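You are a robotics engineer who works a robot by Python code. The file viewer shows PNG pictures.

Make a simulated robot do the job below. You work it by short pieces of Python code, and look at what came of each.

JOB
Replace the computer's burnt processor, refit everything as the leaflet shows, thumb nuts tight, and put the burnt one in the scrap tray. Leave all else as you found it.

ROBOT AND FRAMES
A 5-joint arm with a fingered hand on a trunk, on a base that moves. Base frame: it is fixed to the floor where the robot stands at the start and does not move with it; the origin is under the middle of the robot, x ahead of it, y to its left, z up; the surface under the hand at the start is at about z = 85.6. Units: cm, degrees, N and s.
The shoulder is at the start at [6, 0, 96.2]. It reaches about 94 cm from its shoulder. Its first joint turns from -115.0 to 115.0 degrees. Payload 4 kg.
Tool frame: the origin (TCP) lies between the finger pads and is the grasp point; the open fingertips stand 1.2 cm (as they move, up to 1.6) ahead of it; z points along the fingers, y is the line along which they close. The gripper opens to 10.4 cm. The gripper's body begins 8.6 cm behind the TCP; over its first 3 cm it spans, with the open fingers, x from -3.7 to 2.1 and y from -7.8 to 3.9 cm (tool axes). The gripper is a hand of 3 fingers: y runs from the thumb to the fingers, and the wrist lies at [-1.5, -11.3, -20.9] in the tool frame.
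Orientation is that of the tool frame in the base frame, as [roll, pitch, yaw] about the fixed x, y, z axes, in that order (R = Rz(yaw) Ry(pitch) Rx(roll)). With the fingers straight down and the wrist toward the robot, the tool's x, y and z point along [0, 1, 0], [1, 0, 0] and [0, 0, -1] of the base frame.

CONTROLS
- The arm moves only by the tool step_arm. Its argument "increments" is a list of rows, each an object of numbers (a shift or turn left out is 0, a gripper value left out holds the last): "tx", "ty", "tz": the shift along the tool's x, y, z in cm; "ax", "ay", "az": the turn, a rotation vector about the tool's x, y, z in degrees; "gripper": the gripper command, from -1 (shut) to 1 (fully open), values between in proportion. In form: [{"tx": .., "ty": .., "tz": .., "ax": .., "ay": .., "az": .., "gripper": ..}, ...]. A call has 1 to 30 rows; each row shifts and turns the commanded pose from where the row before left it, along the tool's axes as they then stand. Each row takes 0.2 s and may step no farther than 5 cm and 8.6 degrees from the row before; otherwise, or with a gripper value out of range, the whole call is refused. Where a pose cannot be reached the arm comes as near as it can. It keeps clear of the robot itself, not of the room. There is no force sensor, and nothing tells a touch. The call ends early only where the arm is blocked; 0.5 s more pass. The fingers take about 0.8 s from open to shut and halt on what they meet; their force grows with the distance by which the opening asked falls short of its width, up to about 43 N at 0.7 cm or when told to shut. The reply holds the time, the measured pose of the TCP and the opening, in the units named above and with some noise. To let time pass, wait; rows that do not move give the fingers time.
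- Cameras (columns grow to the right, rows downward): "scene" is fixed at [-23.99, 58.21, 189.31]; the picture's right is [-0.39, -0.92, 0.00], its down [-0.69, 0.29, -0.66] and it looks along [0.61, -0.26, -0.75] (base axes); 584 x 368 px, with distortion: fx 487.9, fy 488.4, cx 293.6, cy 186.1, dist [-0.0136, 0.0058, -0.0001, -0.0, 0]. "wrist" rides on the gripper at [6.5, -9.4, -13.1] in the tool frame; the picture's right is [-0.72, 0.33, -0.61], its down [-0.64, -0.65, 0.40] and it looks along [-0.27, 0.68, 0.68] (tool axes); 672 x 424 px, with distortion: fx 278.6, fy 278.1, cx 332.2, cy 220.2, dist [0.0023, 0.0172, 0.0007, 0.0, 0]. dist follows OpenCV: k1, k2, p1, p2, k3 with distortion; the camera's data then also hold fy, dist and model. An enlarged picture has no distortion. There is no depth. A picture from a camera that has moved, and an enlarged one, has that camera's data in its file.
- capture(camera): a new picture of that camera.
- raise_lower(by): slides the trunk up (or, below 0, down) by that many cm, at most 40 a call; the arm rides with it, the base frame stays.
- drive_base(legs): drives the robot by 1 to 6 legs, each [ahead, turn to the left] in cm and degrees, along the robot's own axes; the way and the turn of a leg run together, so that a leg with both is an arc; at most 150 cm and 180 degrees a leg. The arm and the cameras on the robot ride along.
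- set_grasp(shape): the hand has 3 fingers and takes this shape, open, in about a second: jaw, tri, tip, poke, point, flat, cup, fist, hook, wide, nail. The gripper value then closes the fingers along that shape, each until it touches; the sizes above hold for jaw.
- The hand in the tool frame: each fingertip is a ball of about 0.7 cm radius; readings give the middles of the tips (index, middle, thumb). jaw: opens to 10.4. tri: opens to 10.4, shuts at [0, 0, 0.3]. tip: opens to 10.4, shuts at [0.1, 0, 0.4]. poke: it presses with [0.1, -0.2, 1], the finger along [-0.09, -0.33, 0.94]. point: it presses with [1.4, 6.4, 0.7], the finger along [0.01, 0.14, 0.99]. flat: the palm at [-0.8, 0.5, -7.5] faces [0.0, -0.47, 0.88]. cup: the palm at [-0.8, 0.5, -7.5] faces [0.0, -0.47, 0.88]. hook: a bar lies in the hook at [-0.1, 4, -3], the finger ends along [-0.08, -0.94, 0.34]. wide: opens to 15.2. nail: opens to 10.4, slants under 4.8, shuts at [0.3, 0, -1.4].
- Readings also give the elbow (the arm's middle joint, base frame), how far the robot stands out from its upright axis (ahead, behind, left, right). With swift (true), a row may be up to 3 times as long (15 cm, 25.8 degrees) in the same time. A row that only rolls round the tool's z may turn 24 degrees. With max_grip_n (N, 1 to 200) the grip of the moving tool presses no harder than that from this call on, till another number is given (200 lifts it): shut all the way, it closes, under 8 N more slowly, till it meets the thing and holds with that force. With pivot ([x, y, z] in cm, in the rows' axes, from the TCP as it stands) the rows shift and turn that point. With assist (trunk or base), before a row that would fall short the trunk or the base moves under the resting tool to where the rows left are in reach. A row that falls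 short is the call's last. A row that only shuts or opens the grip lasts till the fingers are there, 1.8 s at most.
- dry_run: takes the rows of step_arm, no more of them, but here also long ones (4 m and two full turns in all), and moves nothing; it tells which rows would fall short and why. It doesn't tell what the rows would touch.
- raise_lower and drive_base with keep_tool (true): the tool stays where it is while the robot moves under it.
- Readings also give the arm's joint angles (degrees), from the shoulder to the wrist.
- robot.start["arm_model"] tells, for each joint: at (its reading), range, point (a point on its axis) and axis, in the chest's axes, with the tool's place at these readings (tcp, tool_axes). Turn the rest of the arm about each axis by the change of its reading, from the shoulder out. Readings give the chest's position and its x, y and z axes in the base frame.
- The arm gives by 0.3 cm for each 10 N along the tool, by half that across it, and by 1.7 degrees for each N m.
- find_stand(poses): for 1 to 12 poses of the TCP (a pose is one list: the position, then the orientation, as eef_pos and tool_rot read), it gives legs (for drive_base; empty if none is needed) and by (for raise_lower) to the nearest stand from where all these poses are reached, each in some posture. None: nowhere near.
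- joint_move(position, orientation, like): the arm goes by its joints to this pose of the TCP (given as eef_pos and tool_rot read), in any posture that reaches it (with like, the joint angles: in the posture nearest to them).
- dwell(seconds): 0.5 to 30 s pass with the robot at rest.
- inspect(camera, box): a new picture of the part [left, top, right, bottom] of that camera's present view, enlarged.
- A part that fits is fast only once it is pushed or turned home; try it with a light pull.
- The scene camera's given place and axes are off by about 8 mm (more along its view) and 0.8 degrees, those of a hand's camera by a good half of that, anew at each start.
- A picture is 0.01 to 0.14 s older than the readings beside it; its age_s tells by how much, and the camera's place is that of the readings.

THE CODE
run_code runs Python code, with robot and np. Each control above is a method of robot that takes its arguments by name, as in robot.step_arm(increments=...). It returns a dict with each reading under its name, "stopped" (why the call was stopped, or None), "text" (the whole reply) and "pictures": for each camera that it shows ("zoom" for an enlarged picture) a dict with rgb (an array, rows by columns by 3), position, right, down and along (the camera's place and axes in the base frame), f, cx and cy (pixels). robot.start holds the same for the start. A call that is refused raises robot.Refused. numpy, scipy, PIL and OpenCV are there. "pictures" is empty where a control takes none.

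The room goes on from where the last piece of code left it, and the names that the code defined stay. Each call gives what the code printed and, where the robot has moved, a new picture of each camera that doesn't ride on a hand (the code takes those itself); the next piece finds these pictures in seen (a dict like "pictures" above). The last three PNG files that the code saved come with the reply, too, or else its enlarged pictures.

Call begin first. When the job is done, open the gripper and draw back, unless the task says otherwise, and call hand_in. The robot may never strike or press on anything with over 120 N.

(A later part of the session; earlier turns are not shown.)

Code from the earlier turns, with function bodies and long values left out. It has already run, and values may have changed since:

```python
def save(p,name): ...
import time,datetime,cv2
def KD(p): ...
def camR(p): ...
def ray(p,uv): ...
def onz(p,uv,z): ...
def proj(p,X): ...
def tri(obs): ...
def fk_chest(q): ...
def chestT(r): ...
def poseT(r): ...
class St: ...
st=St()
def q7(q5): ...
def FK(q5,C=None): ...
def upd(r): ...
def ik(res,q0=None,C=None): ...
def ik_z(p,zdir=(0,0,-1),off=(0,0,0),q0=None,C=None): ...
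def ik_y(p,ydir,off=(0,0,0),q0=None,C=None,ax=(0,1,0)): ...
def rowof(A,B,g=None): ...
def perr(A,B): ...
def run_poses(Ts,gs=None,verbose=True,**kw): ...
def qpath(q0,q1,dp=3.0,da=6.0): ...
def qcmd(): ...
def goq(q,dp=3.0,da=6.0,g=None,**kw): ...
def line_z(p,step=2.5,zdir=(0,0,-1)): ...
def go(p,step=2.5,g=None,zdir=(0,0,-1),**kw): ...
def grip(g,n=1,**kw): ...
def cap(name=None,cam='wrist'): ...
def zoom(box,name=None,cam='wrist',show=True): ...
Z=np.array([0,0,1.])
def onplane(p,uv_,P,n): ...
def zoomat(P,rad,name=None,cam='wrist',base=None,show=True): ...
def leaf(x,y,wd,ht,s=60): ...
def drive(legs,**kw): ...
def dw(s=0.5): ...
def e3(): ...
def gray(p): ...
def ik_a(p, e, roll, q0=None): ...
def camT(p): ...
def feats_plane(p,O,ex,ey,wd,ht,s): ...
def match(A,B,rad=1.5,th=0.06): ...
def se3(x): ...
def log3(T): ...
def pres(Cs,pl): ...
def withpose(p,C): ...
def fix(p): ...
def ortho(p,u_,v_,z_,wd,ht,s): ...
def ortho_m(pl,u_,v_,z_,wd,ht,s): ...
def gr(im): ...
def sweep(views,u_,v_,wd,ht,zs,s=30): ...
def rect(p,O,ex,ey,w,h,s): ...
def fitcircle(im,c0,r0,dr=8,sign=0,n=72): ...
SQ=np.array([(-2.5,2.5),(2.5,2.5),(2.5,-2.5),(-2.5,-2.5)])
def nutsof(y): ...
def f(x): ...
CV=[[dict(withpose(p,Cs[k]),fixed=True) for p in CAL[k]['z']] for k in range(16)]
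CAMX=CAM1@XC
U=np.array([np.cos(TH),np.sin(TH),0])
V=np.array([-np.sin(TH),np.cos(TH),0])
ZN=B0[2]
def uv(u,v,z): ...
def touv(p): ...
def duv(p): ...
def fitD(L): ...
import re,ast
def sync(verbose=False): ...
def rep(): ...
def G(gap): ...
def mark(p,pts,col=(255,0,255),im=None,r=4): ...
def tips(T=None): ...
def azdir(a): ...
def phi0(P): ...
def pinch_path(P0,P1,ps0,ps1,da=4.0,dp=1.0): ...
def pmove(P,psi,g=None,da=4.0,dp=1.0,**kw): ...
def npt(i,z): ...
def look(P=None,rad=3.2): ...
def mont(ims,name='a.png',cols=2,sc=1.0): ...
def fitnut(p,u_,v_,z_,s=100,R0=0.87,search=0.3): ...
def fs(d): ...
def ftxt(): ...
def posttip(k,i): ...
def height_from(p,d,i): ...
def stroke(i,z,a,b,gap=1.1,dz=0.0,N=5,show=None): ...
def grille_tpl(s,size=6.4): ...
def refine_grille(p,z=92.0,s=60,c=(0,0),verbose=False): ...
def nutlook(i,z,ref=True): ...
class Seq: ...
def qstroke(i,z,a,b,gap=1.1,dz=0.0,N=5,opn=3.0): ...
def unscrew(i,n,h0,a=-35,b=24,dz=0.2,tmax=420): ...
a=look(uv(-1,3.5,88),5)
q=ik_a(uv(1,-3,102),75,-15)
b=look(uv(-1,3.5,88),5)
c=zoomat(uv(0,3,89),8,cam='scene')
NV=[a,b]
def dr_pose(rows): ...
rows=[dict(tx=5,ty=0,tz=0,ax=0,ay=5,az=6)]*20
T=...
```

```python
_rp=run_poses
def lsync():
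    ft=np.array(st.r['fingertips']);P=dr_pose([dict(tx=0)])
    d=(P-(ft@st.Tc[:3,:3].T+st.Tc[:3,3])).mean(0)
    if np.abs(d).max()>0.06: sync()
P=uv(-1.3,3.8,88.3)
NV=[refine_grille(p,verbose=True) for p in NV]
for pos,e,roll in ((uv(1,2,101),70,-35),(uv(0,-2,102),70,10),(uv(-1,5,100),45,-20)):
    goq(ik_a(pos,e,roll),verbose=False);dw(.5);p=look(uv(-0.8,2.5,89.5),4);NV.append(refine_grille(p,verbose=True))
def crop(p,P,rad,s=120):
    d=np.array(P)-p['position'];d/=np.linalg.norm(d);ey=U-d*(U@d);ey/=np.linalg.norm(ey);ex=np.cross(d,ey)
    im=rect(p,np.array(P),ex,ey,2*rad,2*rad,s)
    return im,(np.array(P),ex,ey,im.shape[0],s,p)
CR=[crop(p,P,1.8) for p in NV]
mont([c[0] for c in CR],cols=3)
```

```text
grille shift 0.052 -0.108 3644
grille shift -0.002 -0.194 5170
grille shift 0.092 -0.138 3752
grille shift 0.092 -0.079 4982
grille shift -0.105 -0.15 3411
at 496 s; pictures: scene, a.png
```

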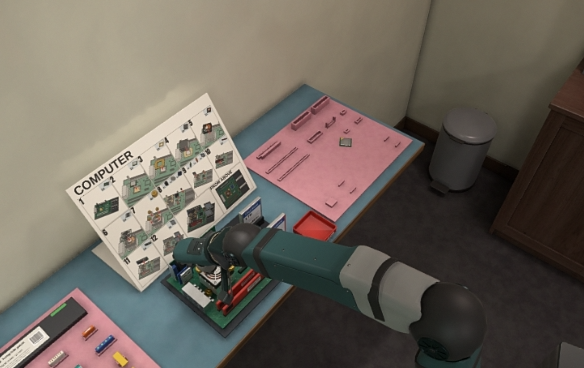

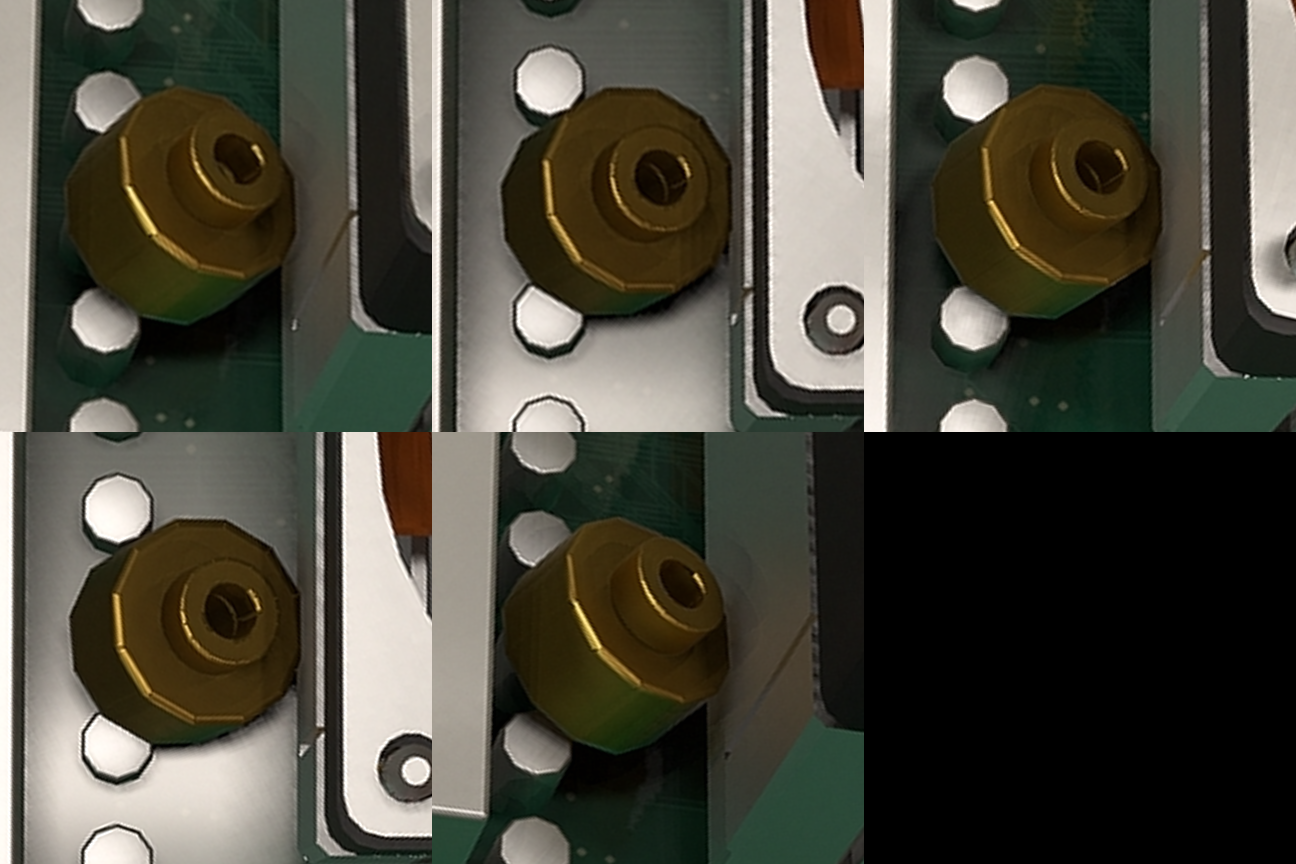

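```python
def cobs(c,xy):
    O,ex,ey,n,s,p=c[1];P=O+ex*(xy[0]-n/2)/s-ey*(xy[1]-n/2)/s;return p,proj(p,P)[0]
def ctri(CR,pts):
    X,e=tri([cobs(c,xy) for c,xy in zip(CR,pts) if xy is not None]);return X,e
A,e=ctri(CR,[(239,160),(231,179),(238,167),(232,179),(251,152)]);print('collar end',touv(A),e)
Bk,e=ctri(CR,[(209,181),(207,187),(209,182),(208,189),(218,180)]);print('knurl face',touv(Bk),e)
print(duv(A-Bk),np.linalg.norm(A-Bk))
X,e=ctri(CR,[(107,100),(116,81),(111,88),(117,77),(111,107)]);print('cap',touv(X),e)
X,e=ctri(CR,[(153,232),(145,256),(153,246),(152,264),(166,216)]);print('vertex',touv(X),e)
# top views of the region, with a grid
def grid(im,u_,v_,s,step=1):
    im=im.copy();H,W=im.shape[:2]
    for k in np.arange(np.ceil(v_-W/2/s),v_+W/2/s,step):
        x=int(round(W/2-(k-v_)*s));cv2.line(im,(x,0),(x,8),(255,0,255),1);cv2.putText(im,'%g'%k,(x-6,22),0,.4,(255,0,255),1)
        for j in np.arange(np.ceil(u_-H/2/s),u_+H/2/s,step):
            cv2.drawMarker(im,(x,int(round(H/2-(j-u_)*s))),(255,0,255),cv2.MARKER_CROSS,5,1)
    for j in np.arange(np.ceil(u_-H/2/s),u_+H/2/s,step):
        y=int(round(H/2-(j-u_)*s));cv2.putText(im,'%g'%j,(2,y+4),0,.4,(255,0,255),1)
    return im
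print('io',sweep([[p] for p in NV]+[CV[5],CV[14]],3.6,5.8,1.5,1.5,np.arange(89,90.5,.05)))
mont([grid(ortho_m(CV[5],0,0,z_,16,16,45),0,0,45) for z_ in (89.7,90.25)])
```

```text
collar end [-1.06  3.7  88.97] [0.03 0.01 0.01 0.01 0.01]
knurl face [-1.09  3.88 88.54] [0.02 0.   0.02 0.01 0.03]
[ 0.03 -0.18  0.42] 0.45950492845313573
cap [-0.09  4.64 87.86] [0.03 0.01 0.01 0.02 0.03]
vertex [-1.72  4.38 88.86] [0.03 0.02 0.   0.05 0.01]
code19:23: RuntimeWarning: invalid value encountered in divide
  g=gr(ortho_m(k,u_,v_,z_,wd,ht,s));g=np.hypot(cv2.Sobel(g,cv2.CV_32F,1,0),cv2.Sobel(g,cv2.CV_32F,0,1))**.5;g=g-g.mean();A.append((g/np.linalg.norm(g)).ravel())
io (89.0, nan)
at 496 s; pictures: a.png
```

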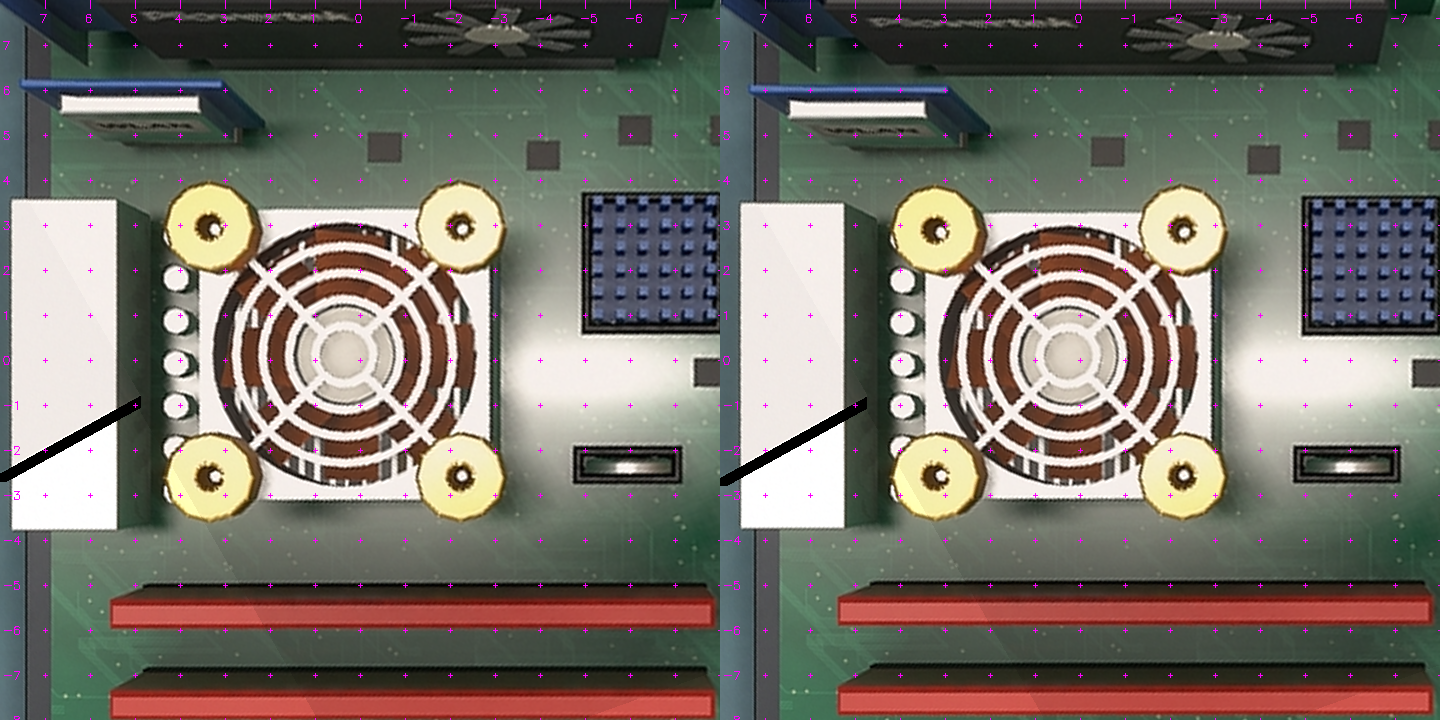

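```python
NOFF=np.array([0.0,-0.12])
def npt(i,z): return uv(SQ[i][0]+NOFF[0],SQ[i][1]+NOFF[1],z)
def unscrew(i,n,h0,a=-33,b=22,hstop=93.50,tmax=420,gap=1.15,sgn=1):
    ims=[];t0=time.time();free=False
    for k in range(n):
        lsync()
        z=h0-0.42
        s=Seq().pinch(npt(i,z),a,da=5.5).hold(None,1).hold(G(gap),3).pinch(npt(i,z),b,da=5.5).hold(G(3.1),3)
        s.run(verbose=False,max_grip_n=5);d=nutlook(i,h0);ims.append(d['p'])
        print(k,'sc %.1f h %.3f lat %.2f ph %.0f'%(d['score'],d['h'],d['lat'],d['ph']),duv(perr(st.Tc,st.T)[0]))
        if abs(d['h']-h0)>0.08 or d['lat']>0.07: print('CHANGE',fs(d));free=True;break
        h0=0.5*h0+0.5*d['h']+0.011*sgn
        if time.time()-t0>tmax or (d['h']-hstop)*sgn>0:break
    mont([np.asarray(i['rgb'])[30:400,140:540] for i in ims[-3:]],cols=3)
    print('h0',round(h0,3),'t',st.r['time'],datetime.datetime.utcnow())
    return h0,free
sync()
go(uv(-2.5,-2.6,97),g=G(3.1));pmove(npt(3,92.9),0)
d=nutlook(3,ZN);print(fs(d),d['h'],d['lat'])
h0,free=unscrew(3,3,93.30)
```

```text
t 498.0 uvz [-2.53 -2.67 96.86] err [-0.03 -0.07 -0.14] [-0.01 -0.2  -0.17] gap 2.77 q [ 18.2   7.3 107.6  27.9   0.1]
t 499.2 uvz [-2.52 -2.57 93.33] err [-0.07  0.05  0.08] [-0.21 -0.19 -0.04] gap 2.77 q [ 18.2   9.7 110.8  22.3  -0.1]
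u -2.58 v -2.47 R 0.910 ph 3.2 sc 4.91 93.2084379924097 0.02356797444378057
0 sc 5.4 h 93.245 lat 0.03 ph 1 [-0.06 -0.08  0.11]
1 sc 5.4 h 93.237 lat 0.03 ph 3 [-0.05 -0.03  0.17]
2 sc 5.6 h 93.241 lat 0.05 ph 17 [-0.01 -0.05  0.09]
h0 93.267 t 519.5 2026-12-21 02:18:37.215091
at 520 s; pictures: scene, a.png
```

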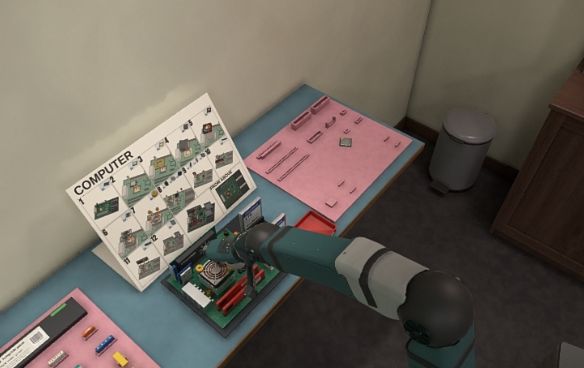

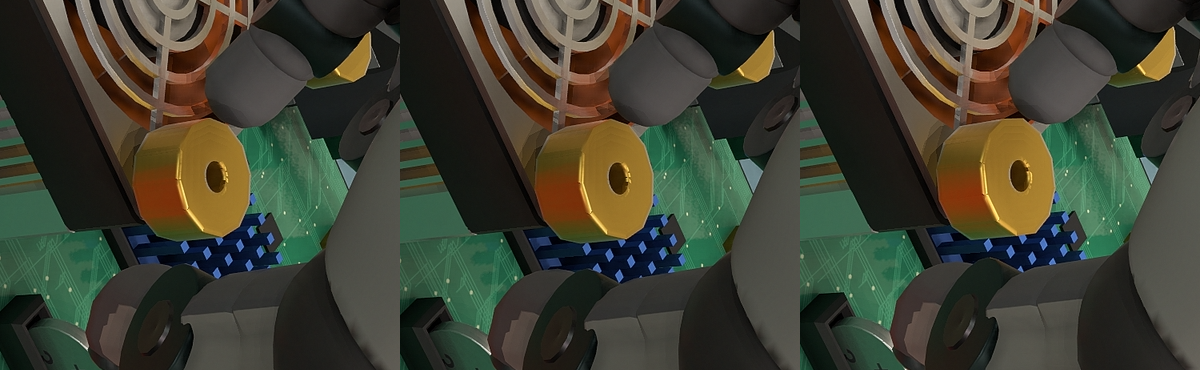

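```python
h0,free=unscrew(3,2,93.26,a=7,b=22)
h0,free=unscrew(3,6,93.26)
```

```text
0 sc 5.6 h 93.249 lat 0.06 ph 18 [-0.05 -0.05  0.15]
1 sc 5.7 h 93.251 lat 0.07 ph 23 [-0.14 -0.01  0.13]
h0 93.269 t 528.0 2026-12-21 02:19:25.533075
0 sc 5.4 h 93.259 lat 0.07 ph 5 [-0.01 -0.14  0.03]
CHANGE u -2.54 v -2.56 R 0.912 ph 5.5 sc 5.43
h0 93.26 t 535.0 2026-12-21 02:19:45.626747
at 535 s; pictures: scene, a.png
```

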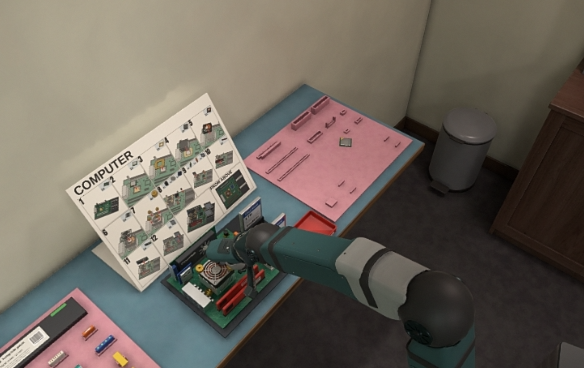

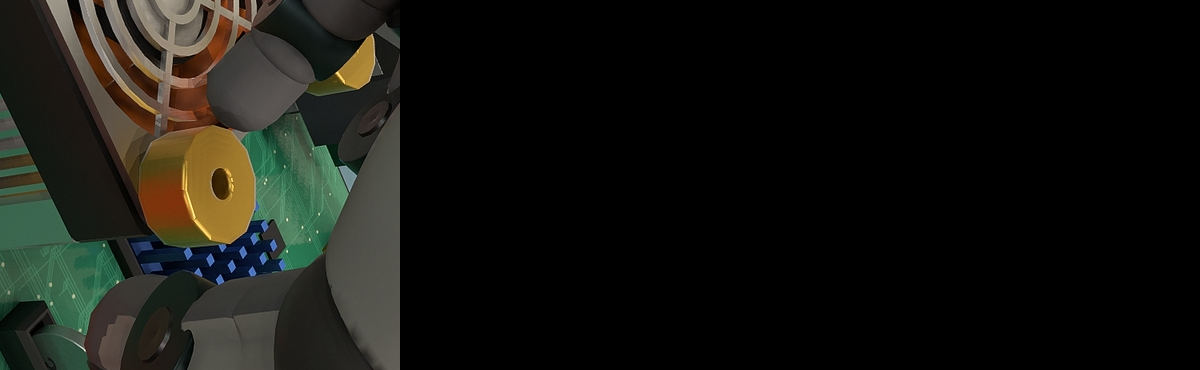

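```python
def unscrew(i,n,h0,a=-33,b=24,hstop=93.50,tmax=420,gap=1.15,sgn=1,N=8):
    ims=[];t0=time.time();free=False
    for k in range(n):
        lsync()
        z=h0-0.42
        s=Seq().pinch(npt(i,z),a,da=5.5).hold(G(gap),4).pinch(npt(i,z),b,da=5.5).hold(None,1).hold(G(3.1),3)
        s.run(verbose=False,max_grip_n=N);d=nutlook(i,h0);ims.append(d['p'])
        print(k,'sc %.1f h %.3f lat %.2f ph %.0f'%(d['score'],d['h'],d['lat'],d['ph']),duv(perr(st.Tc,st.T)[0]))
        if abs(d['h']-h0)>0.12 or d['lat']>0.15: print('CHANGE',fs(d));free=True;break
        h0=0.6*h0+0.4*d['h']+0.011*sgn
        if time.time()-t0>tmax or (d['h']-hstop)*sgn>0:break
    mont([np.asarray(i['rgb'])[30:400,140:540] for i in ims[-3:]],cols=3)
    print('h0',round(h0,3),'t',st.r['time'],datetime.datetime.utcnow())
    return h0,free
h0,free=unscrew(3,2,93.27,a=9,b=24)
h0,free=unscrew(3,14,93.28)
```

```text
0 sc 5.7 h 93.272 lat 0.10 ph 12 [-0.02 -0.19  0.05]
1 sc 5.5 h 93.274 lat 0.11 ph 15 [ 0.02 -0.14  0.04]
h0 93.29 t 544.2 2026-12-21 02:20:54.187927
0 sc 5.6 h 93.272 lat 0.11 ph 0 [-0.08 -0.01  0.14]
1 sc 5.4 h 93.281 lat 0.10 ph 10 [-0.18  0.01 -0.05]
2 sc 5.4 h 93.291 lat 0.11 ph 27 [-0.01  0.05 -0.07]
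3 sc 5.5 h 93.287 lat 0.12 ph 13 [-0.02  0.03 -0.03]
4 sc 5.5 h 93.296 lat 0.12 ph 3 [ 0.08 -0.09  0.07]
5 sc 5.5 h 93.301 lat 0.11 ph 12 [ 0.09 -0.13  0.02]
6 sc 5.5 h 93.341 lat 0.08 ph 0 [ 0.06 -0.16  0.04]
7 sc 5.5 h 93.373 lat 0.07 ph 15 [-0.13  0.09  0.02]
8 sc 5.4 h 93.372 lat 0.07 ph 30 [ 0.02 -0.04 -0.01]
9 sc 5.7 h 93.299 lat 0.12 ph 19 [-0.02  0.11  0.01]
10 sc 5.5 h 93.320 lat 0.12 ph 2 [0.02 0.04 0.07]
11 sc 5.6 h 93.399 lat 0.08 ph 16 [0.06 0.05 0.04]
12 sc 5.4 h 93.417 lat 0.09 ph 29 [-0.03  0.05  0.04]
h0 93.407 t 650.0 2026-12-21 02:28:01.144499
at 650 s; pictures: scene, a.png
```

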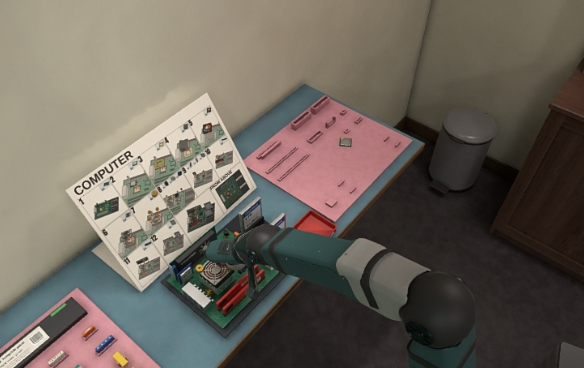

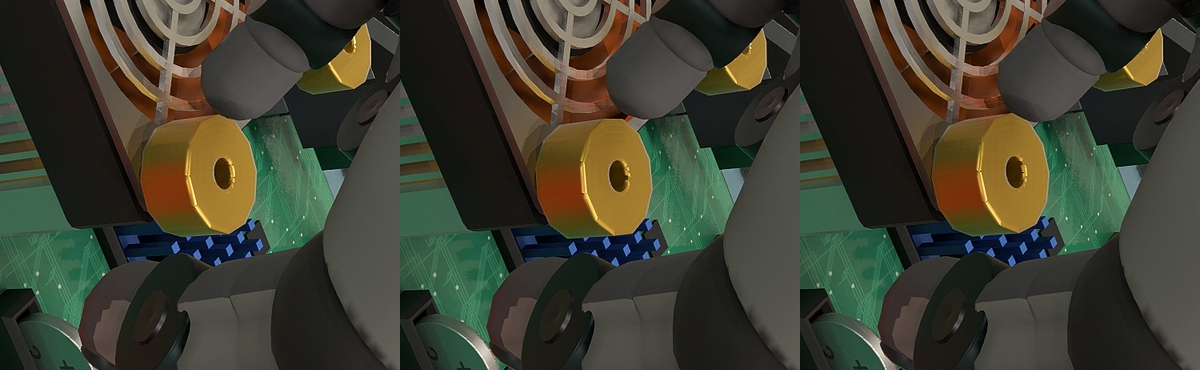

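```python
h0,free=unscrew(3,9,93.42,hstop=93.53)
def pulltest(i,h0,lift=0.45,gap=1.3):
    sync();pmove(npt(i,h0-0.45),0,da=5,verbose=False);d0=nutlook(i,h0)
    grip(G(gap),n=6,verbose=False,max_grip_n=4);i1=look();f1=ftxt()
    pmove(npt(i,h0-0.45+lift),0,dp=.1,verbose=False);d=nutlook(i,h0+lift/2)
    print('before h %.2f lat %.2f'%(d0['h'],d0['lat']),f1,'| after h %.2f lat %.2f sc %.1f'%(d['h'],d['lat'],d['score']),ftxt())
    mont([np.asarray(x['rgb'])[30:400,140:540] for x in (d0['p'],i1,d['p'])],'b.png',cols=3)
    return d['h']-d0['h']
if not free: pulltest(3,h0)
```

```text
0 sc 5.6 h 93.406 lat 0.09 ph 11 [-0.    0.11 -0.07]
1 sc 5.6 h 93.407 lat 0.08 ph 21 [0.07 0.02 0.12]
2 sc 5.5 h 93.425 lat 0.09 ph 16 [-0.02 -0.02  0.02]
3 sc 5.4 h 93.436 lat 0.09 ph 29 [ 0.11 -0.07 -0.04]
4 sc 5.5 h 93.430 lat 0.10 ph 12 [ 0.02 -0.07  0.2 ]
5 sc 5.4 h 93.441 lat 0.09 ph 25 [ 0.03 -0.06  0.14]
6 sc 5.4 h 93.442 lat 0.09 ph 11 [ 0.01 -0.14  0.16]
7 sc 5.5 h 93.461 lat 0.10 ph 24 [-0.14  0.1  -0.01]
8 sc 5.4 h 93.468 lat 0.10 ph 12 [-0.17  0.1  -0.01]
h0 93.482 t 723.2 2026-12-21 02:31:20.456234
before h 93.39 lat 0.13 gap 1.80 sp 1.47 [0.02 1.29 0.3 ][ 0.02 -1.58  0.25] | after h 93.41 lat 0.12 sc 3.4 gap 1.69 sp 1.60 [0.11 1.41 0.42][ 0.02 -1.58  0.25]
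at 728 s; pictures: scene, a.png, b.png
```

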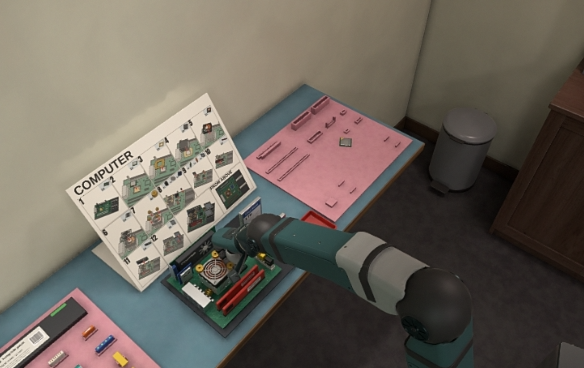

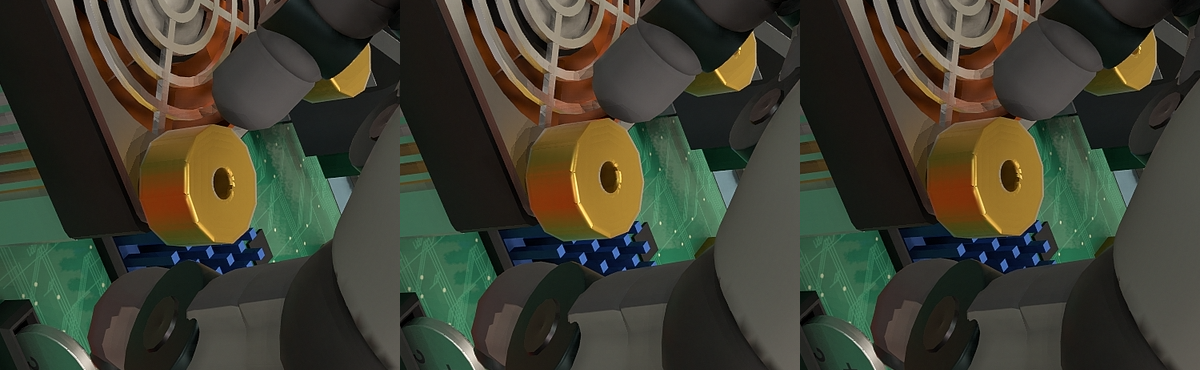

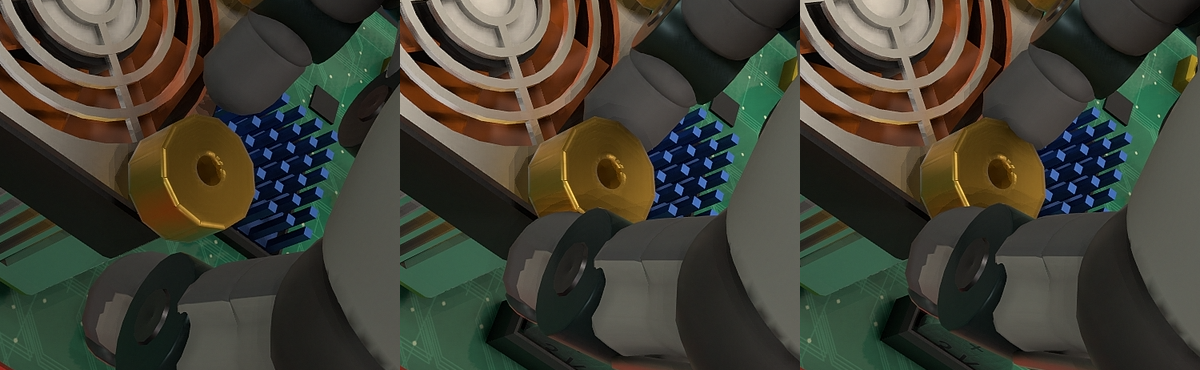

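```python
for k in range(4):
    grip(G(3.1),n=3,verbose=False)
    h0,free=unscrew(3,2,h0,hstop=93.7)
    if free:break
    dh=pulltest(3,h0)
    if dh>0.15:break
```

```text
0 sc 5.5 h 93.469 lat 0.08 ph 25 [-0.05 -0.12 -0.01]
1 sc 5.3 h 93.480 lat 0.09 ph 12 [ 0.04 -0.16  0.14]
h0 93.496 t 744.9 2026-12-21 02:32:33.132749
before h 93.45 lat 0.10 gap 1.61 sp 1.42 [0.07 1.28 0.39][ 0.   -1.54  0.29] | after h 93.40 lat 0.13 sc 3.2 gap 1.53 sp 1.57 [0.02 1.43 0.45][ 0.   -1.54  0.29]
0 sc 5.3 h 93.493 lat 0.08 ph 25 [-0.12  0.03  0.12]
1 sc 5.4 h 93.492 lat 0.08 ph 11 [-0.08  0.05  0.1 ]
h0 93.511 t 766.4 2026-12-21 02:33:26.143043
before h 93.42 lat 0.13 gap 1.47 sp 1.41 [0.08 1.38 0.43][-0.02 -1.42  0.2 ] | after h 93.44 lat 0.10 sc 3.2 gap 1.54 sp 1.41 [0.08 1.38 0.43][-0.02 -1.42  0.2 ]
0 sc 5.2 h 93.507 lat 0.09 ph 25 [ 0.15  0.04 -0.01]
1 sc 5.4 h 93.512 lat 0.08 ph 11 [-0.03  0.08  0.1 ]
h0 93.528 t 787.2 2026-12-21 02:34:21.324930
before h 93.48 lat 0.09 gap 1.59 sp 1.45 [-0.03  1.38  0.4 ][-0.01 -1.47  0.27] | after h 93.45 lat 0.11 sc 3.3 gap 1.47 sp 1.58 [0.14 1.38 0.4 ][-0.01 -1.59  0.2 ]
0 sc 5.5 h 93.517 lat 0.09 ph 25 [-0.07  0.08 -0.02]
1 sc 5.7 h 93.516 lat 0.07 ph 14 [-0.05 -0.06 -0.03]
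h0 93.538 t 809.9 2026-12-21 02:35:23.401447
before h 93.43 lat 0.10 gap 1.75 sp 1.65 [0.14 1.31 0.29][-0.04 -1.73  0.36] | after h 93.88 lat 0.10 sc 3.7 gap 1.75 sp 1.56 [0.14 1.31 0.29][-0.01 -1.65  0.23]
at 815 s; pictures: scene, a.png, b.png
```

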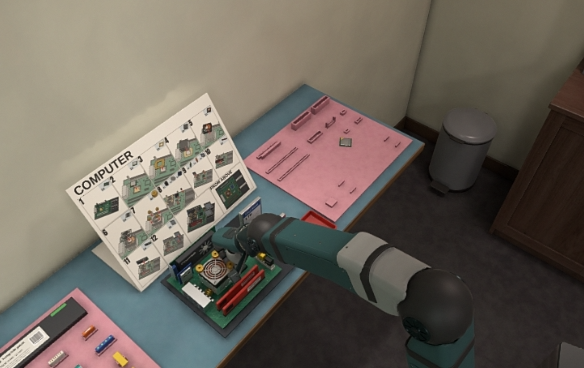

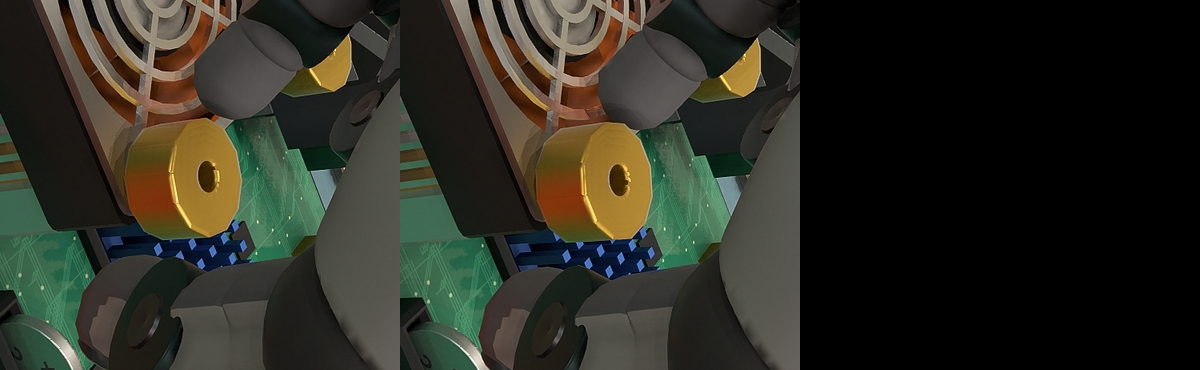

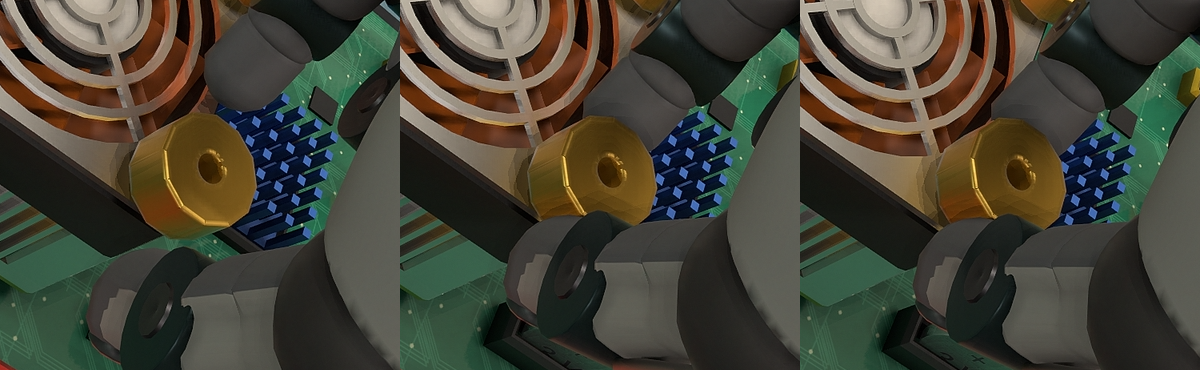

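```python
pmove(npt(3,95.0),0,dp=.25);i1=look()
go(uv(-2.5,-2.6,103),step=1.5);print(ftxt())
go(uv(4,-36,103),step=3,verbose=False);dw(.5);m1=fix(cap());z1=fix(zoom([100,150,436,362]))
go(uv(0,-46,99),step=2.5,verbose=False);dw(.5);m2=fix(cap());z2=fix(zoom([50,120,386,332]))
go(uv(5,-38,95),step=2.5);dw(.5);m3=fix(cap());z3=fix(zoom([50,120,386,332]));i2=look();print(ftxt())
mont([i1,i2,m1,m2])
mont([grid(ortho(p,2,-42,85.6,26,26,26),2,-42,26,2) for p in (m1,m2)],'b.png')
```

```text
t 816.2 uvz [-2.31 -2.61 95.6 ] err [0.14 0.01 0.25] [-0.2  -0.09  0.07] gap 1.74 q [ 18.2   8.4 108.6  25.8  -0.3]
t 817.9 uvz [ -2.33  -2.77 102.98] err [ 0.17 -0.17 -0.02] [-0.2  -0.09  0.03] gap 1.74 q [ 18.3   5.3 100.   37.6  -0.3]
gap 1.74 sp 1.55 [0.1  1.29 0.39][-0.01 -1.65  0.23]
t 824.5 uvz [  5.01 -38.02  95.1 ] err [ 0.01 -0.02  0.1 ] [-0.12  0.19  0.14] gap 1.74 q [47.6 39.1 63.6 40.4 -0.3]
gap 1.74 sp 1.54 [0.1  1.29 0.39][ 0.05 -1.65  0.23]
at 825 s; pictures: scene, a.png, b.png
```

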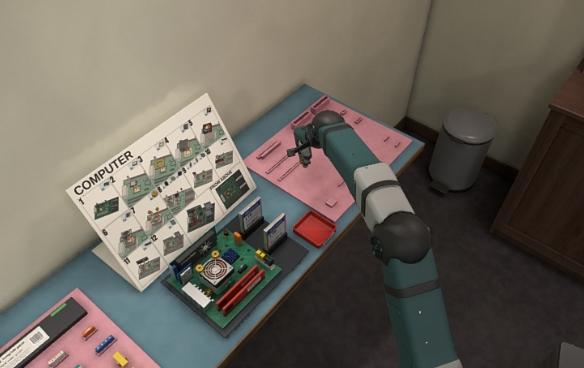

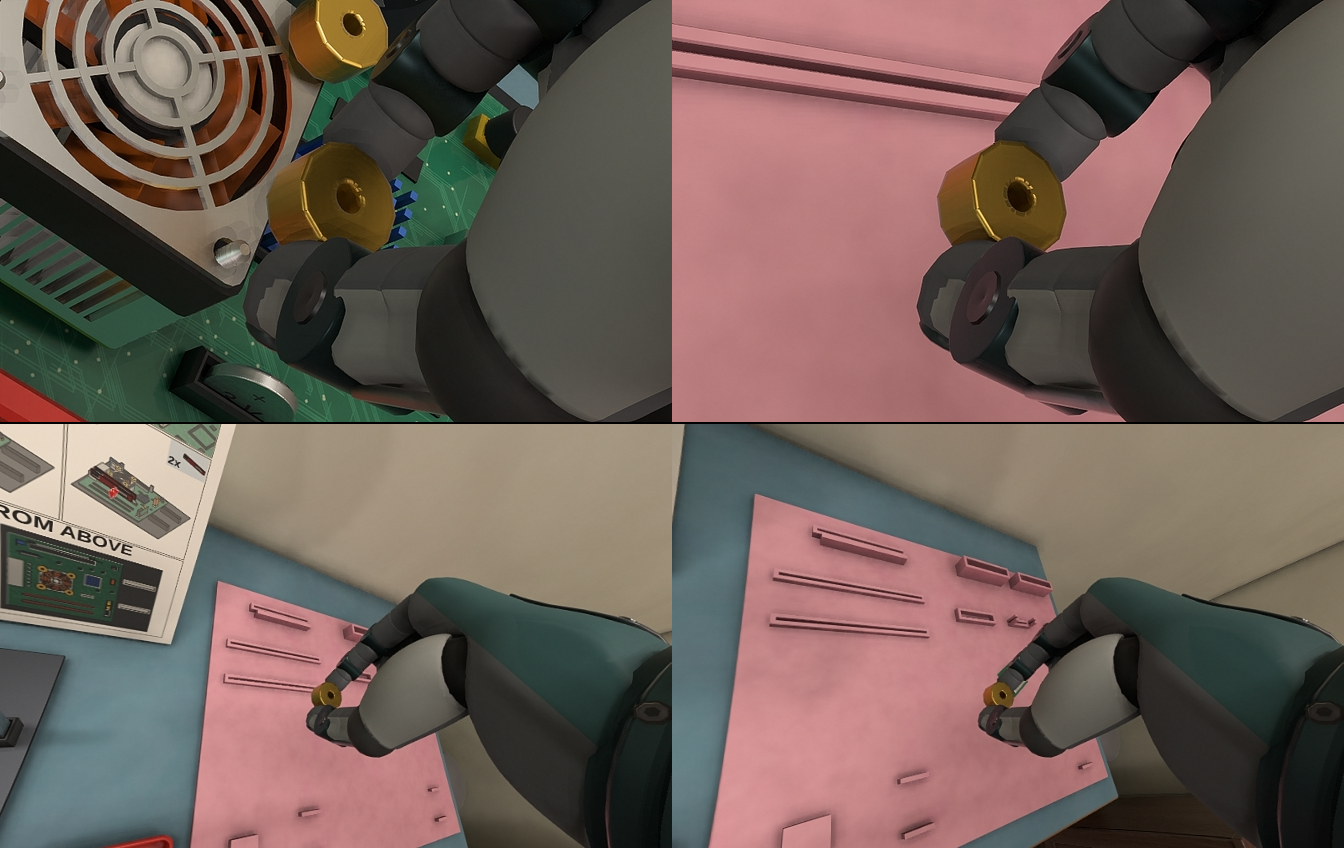

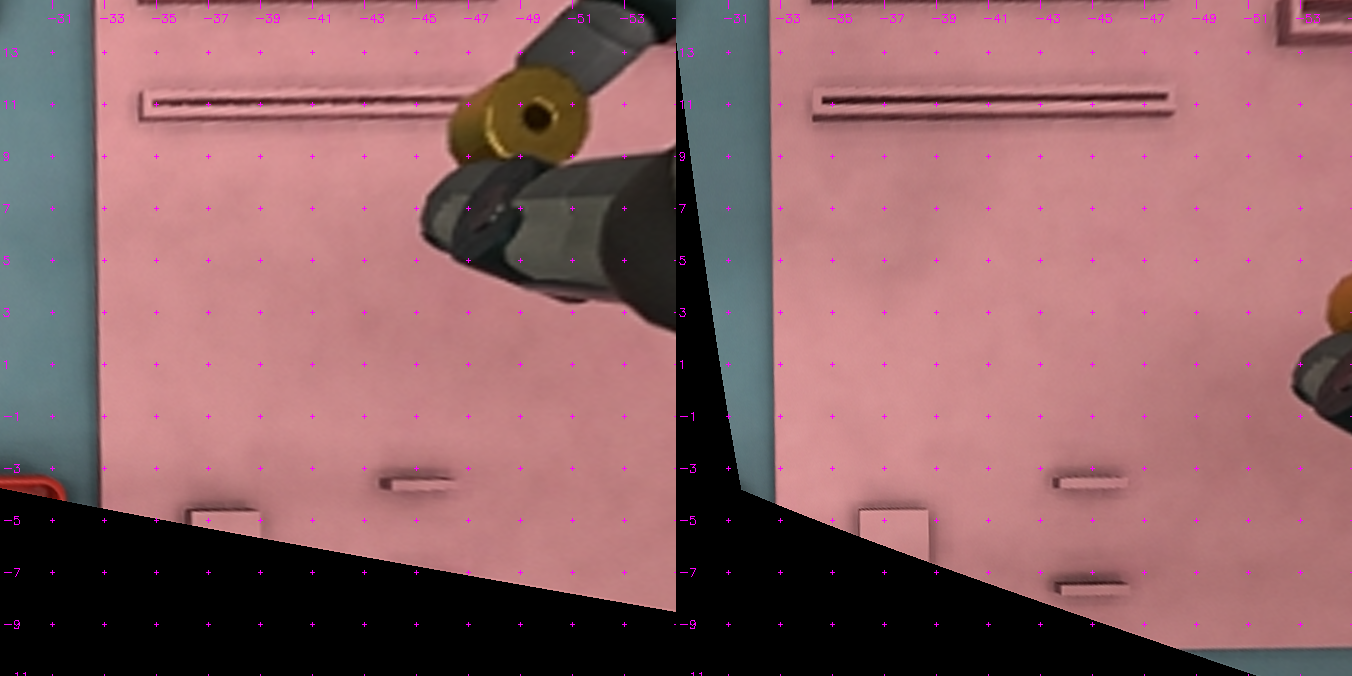

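```python
print(touv(tri([(m1,(218,157)),(m2,(83,70))])[0]))
def edge_v(p,u_,v_,z_):
    im=ortho(p,u_,v_,z_,3,3,40).astype(float);pr=(im[...,0]-im[...,2]).mean(0);d=np.gradient(cv2.GaussianBlur(pr[None],(0,0),1.5)[0]);i=d[5:-5].argmax()+5
    return v_-(i-60)/40
for z_ in (85.2,85.6,86.0,86.4):
    print(z_,[round(edge_v(p,6,-32.7,z_),2) for p in (m1,m2,m3,z1,z3)])
print('ram holder top',sweep([[z1],[z2],[z3]],11,-35.5,3,2,np.arange(85.5,87.5,.05)))
# nut in the hand, in the tool frame
def nut_in_hand(p,zt=-0.1):
    # ortho in tool plane z=zt; returns hole centre ray and fit
    T=p['T'];q=withpose(p,np.eye(4)@CAMX);Tl=np.eye(4);Tl[:3,:3]=np.array([V,U,-Z]).T;Tl[:3,3]=uv(0,0,0)
    q=withpose(p,Tl@CAMX);d=fitnut(q,0,0,-zt,R0=.9);return d
for p in (i1,i2):
    d=nut_in_hand(p);print(fs(d))
mont([nut_in_hand(i2)['im']])
```

```text
[ 23.86 -32.54  85.91]
85.2 [np.float64(-32.78), np.float64(-32.65), np.float64(-32.7), np.float64(-32.78), np.float64(-32.7)]
85.6 [np.float64(-32.68), np.float64(-32.68), np.float64(-32.6), np.float64(-32.68), np.float64(-32.6)]
86.0 [np.float64(-32.58), np.float64(-32.7), np.float64(-32.5), np.float64(-32.58), np.float64(-32.5)]
86.4 [np.float64(-32.48), np.float64(-32.72), np.float64(-32.4), np.float64(-32.48), np.float64(-32.43)]
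ram holder top (86.25, 0.67)
u -0.03 v 0.12 R 0.912 ph 19.1 sc 3.30
u -0.01 v 0.14 R 0.869 ph 19.8 sc 3.58
at 825 s; pictures: a.png
```

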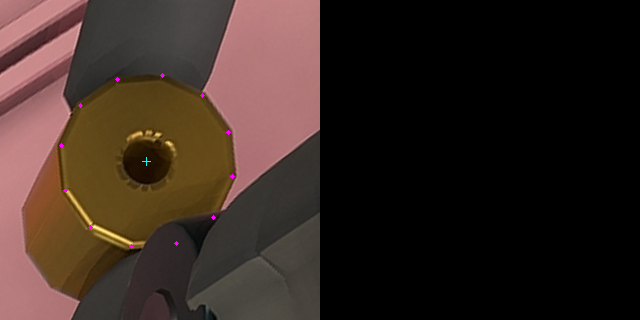

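```python
PARK={}
def park(name,u_,v_,z=86.82):
    go(uv(u_,v_,89),step=1.5,verbose=False);sync()
    go(uv(u_,v_,87.3),step=.6,verbose=False);go(uv(u_,v_,z),step=.12);a=look()
    grip(G(2.2),n=3,verbose=False);grip(G(3.2),n=3,verbose=False);b=look()
    d=fitnut(b,u_,v_,86.9,R0=.9);print(fs(d));PARK[name]=(d['u'],d['v'])
    go(uv(u_,v_,92),step=1.0,verbose=False);c=look(uv(u_,v_,86.5))
    mont([np.asarray(x['rgb'])[30:400,140:540] for x in (a,b,c)],'a.png',cols=3)
park('n3',5,-38)
```

```text
t 828.4 uvz [  4.95 -37.99  86.83] err [-0.05  0.01  0.01] [-0.12  0.19  0.25] gap 1.74 q [47.5 42.6 71.  29.5 -0.3]
u 4.92 v -37.62 R 0.861 ph 19.0 sc 4.05
at 832 s; pictures: scene, a.png
```

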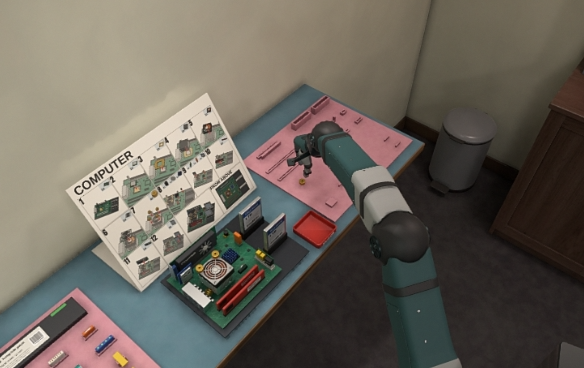

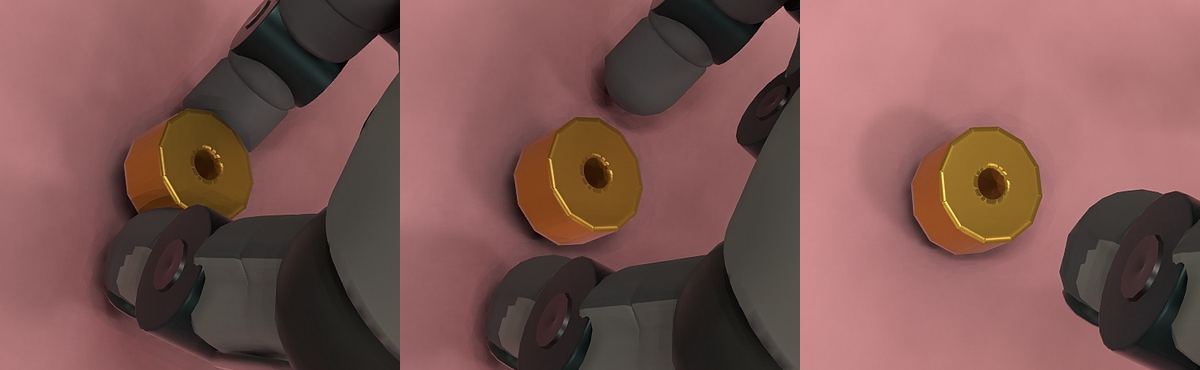

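```python
go(uv(4,-36,103),step=3,verbose=False);go(uv(2.5,-2.6,103),step=4,verbose=False);sync()
go(uv(2.5,-2.6,96),g=G(3.1),verbose=False);pmove(npt(2,92.9),0)
d=nutlook(2,ZN);print(fs(d),d['h'],d['lat']);save(d['p'],'b.png')
h0,free=unscrew(2,4,93.28)
```

```text
t 838.0 uvz [ 2.62 -2.74 93.27] err [ 0.07 -0.12  0.02] [-0.09  0.1  -0.11] gap 3.1 q [ 18.1  17.7 100.   25.3  -0.2]
u 2.41 v -2.52 R 0.903 ph 5.5 sc 4.18 93.23420812824546 0.0658457598991207
0 sc 5.8 h 93.267 lat 0.04 ph 23 [-0.02 -0.04 -0.02]
1 sc 5.8 h 93.292 lat 0.10 ph 16 [0.03 0.14 0.  ]
2 sc 5.8 h 93.287 lat 0.11 ph 24 [ 0.07 -0.23 -0.08]
3 sc 5.8 h 93.308 lat 0.11 ph 8 [-0.1  -0.03 -0.06]
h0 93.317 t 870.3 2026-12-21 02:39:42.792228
at 870 s; pictures: scene, b.png, a.png
```

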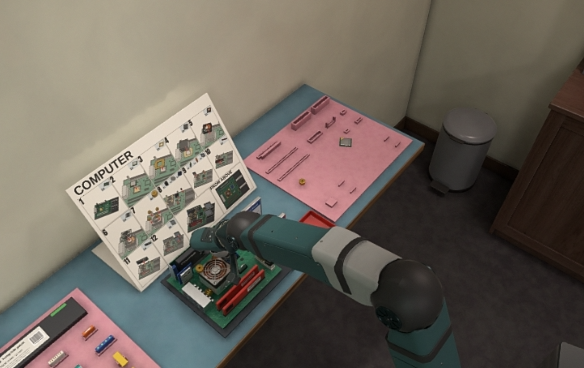

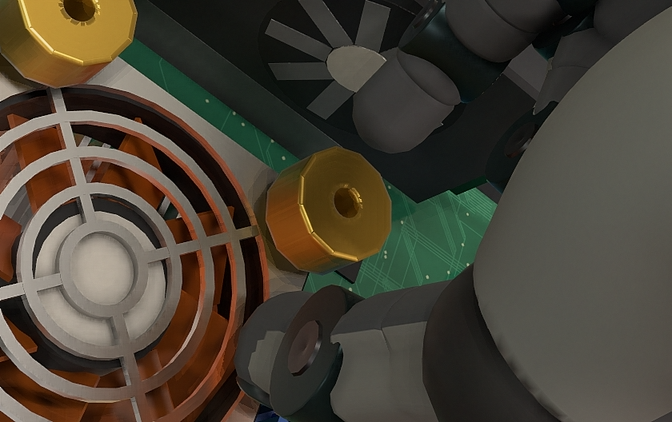

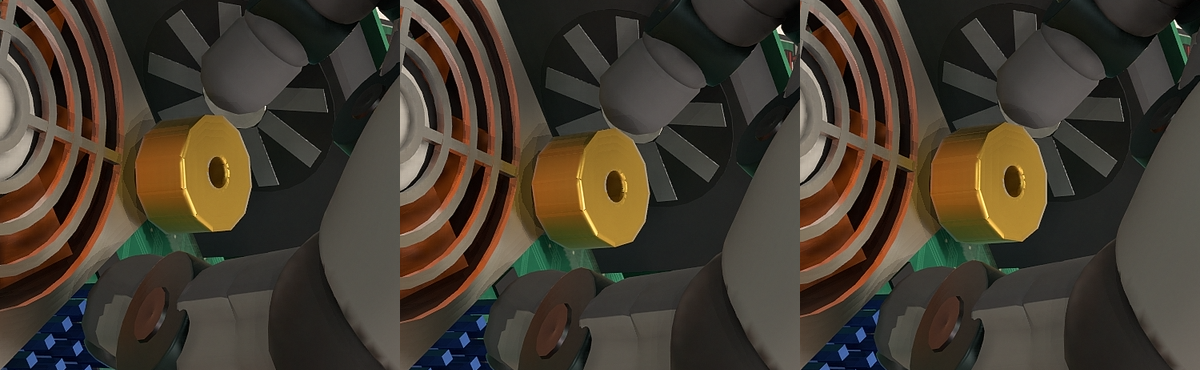

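```python
h0,free=unscrew(2,24,h0,hstop=93.52,tmax=700)
```

```text
0 sc 5.8 h 93.310 lat 0.11 ph 23 [-0.14 -0.13 -0.12]
1 sc 5.8 h 93.284 lat 0.10 ph 13 [-0.08 -0.24  0.11]
2 sc 6.0 h 93.293 lat 0.10 ph 10 [-0.19 -0.08  0.05]
3 sc 5.7 h 93.323 lat 0.10 ph 25 [-0.09 -0.02  0.16]
4 sc 5.8 h 93.328 lat 0.11 ph 28 [-0.03 -0.11 -0.01]
5 sc 5.7 h 93.345 lat 0.12 ph 19 [0.1  0.06 0.18]
6 sc 5.7 h 93.343 lat 0.11 ph 1 [0.07 0.05 0.17]
7 sc 5.8 h 93.340 lat 0.10 ph 25 [0.06 0.1  0.14]
8 sc 5.7 h 93.350 lat 0.10 ph 14 [0.15 0.08 0.18]
9 sc 5.7 h 93.386 lat 0.11 ph 22 [-0.11  0.01  0.04]
10 sc 5.7 h 93.381 lat 0.11 ph 12 [-0.09 -0.01  0.07]
11 sc 5.9 h 93.385 lat 0.10 ph 12 [ 0.    0.09 -0.01]
12 sc 5.6 h 93.369 lat 0.11 ph 26 [ 0.01  0.14 -0.01]
13 sc 5.9 h 93.388 lat 0.10 ph 18 [-0.06  0.02  0.06]
14 sc 5.8 h 93.403 lat 0.10 ph 24 [-0.12 -0.01 -0.09]
15 sc 5.7 h 93.410 lat 0.10 ph 13 [0.02 0.11 0.04]
16 sc 5.8 h 93.425 lat 0.11 ph 16 [-0.13 -0.15 -0.1 ]
17 sc 5.4 h 93.413 lat 0.10 ph 22 [-0.13  0.03  0.02]
18 sc 5.4 h 93.427 lat 0.11 ph 9 [-0.11  0.05  0.07]
19 sc 5.9 h 93.401 lat 0.10 ph 14 [0.04 0.16 0.11]
20 sc 5.9 h 93.402 lat 0.10 ph 20 [0.07 0.11 0.08]
21 sc 5.7 h 93.429 lat 0.10 ph 23 [0.04 0.1  0.  ]
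22 sc 5.8 h 93.433 lat 0.10 ph 2 [-0.09  0.01  0.05]
23 sc 5.8 h 93.443 lat 0.11 ph 0 [-0.07  0.07 -0.01]
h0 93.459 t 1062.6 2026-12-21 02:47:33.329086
at 1063 s; pictures: scene, a.png
```

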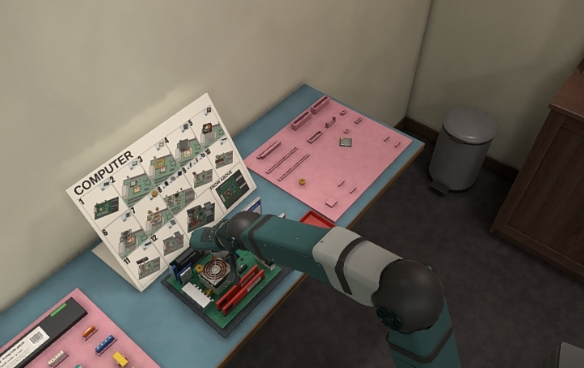

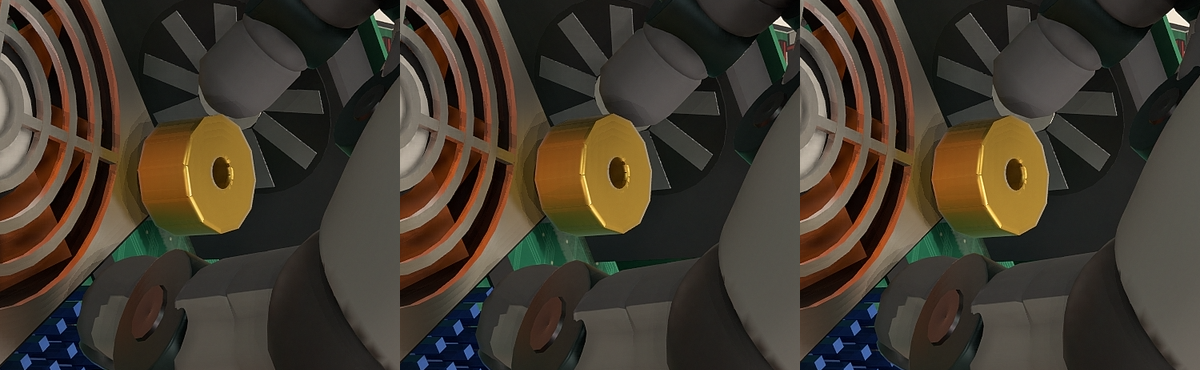

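```python
def finish(i,h0,n=6):
    for k in range(n):
        grip(G(3.1),n=3,verbose=False)
        h0,free=unscrew(i,2,h0,hstop=93.7)
        if free:return h0,'change'
        dh=pulltest(i,h0)
        if dh>0.15:return h0,'free'
    return h0,'threaded'
h0,free=unscrew(2,4,h0,hstop=93.52)
if not free: h0,res=finish(2,h0);print(res)
```

```text
0 sc 5.7 h 93.419 lat 0.10 ph 12 [ 0.04 -0.08  0.12]
1 sc 5.6 h 93.457 lat 0.11 ph 24 [-0.06  0.01  0.03]
2 sc 5.7 h 93.447 lat 0.10 ph 10 [-0.02 -0.13  0.14]
3 sc 5.6 h 93.460 lat 0.10 ph 21 [ 0.01 -0.09  0.09]
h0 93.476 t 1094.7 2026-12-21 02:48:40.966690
0 sc 5.7 h 93.460 lat 0.10 ph 21 [-0.01 -0.17  0.1 ]
1 sc 5.7 h 93.500 lat 0.12 ph 28 [-0.14 -0.17  0.08]
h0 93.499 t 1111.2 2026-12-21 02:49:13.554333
before h 93.50 lat 0.10 gap 1.36 sp 1.41 [0.07 1.28 0.38][-0.02 -1.53  0.33] | after h 93.48 lat 0.10 sc 2.9 gap 1.36 sp 1.50 [0.04 1.3  0.4 ][ 0.03 -1.6   0.26]
0 sc 5.7 h 93.472 lat 0.10 ph 20 [0.04 0.02 0.1 ]
1 sc 5.8 h 93.461 lat 0.10 ph 10 [-0.    0.21  0.06]
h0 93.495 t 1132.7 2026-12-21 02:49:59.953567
before h 93.51 lat 0.10 gap 1.74 sp 1.48 [-0.07  1.39  0.38][ 0.04 -1.48  0.17] | after h 93.52 lat 0.10 sc 3.1 gap 1.34 sp 1.55 [-0.07  1.39  0.38][ 0.   -1.56  0.3 ]
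0 sc 5.8 h 93.507 lat 0.10 ph 24 [-0.12  0.01  0.02]
1 sc 5.9 h 93.457 lat 0.12 ph 15 [-0.13 -0.03  0.04]
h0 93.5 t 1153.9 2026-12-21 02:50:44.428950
before h 93.47 lat 0.12 gap 1.81 sp 1.52 [0.05 1.42 0.31][ 0.07 -1.5   0.19] | after h 93.83 lat 0.01 sc 3.3 gap 1.81 sp 1.45 [0.13 1.35 0.25][ 0.07 -1.5   0.19]
free
at 1159 s; pictures: scene, a.png, b.png
```

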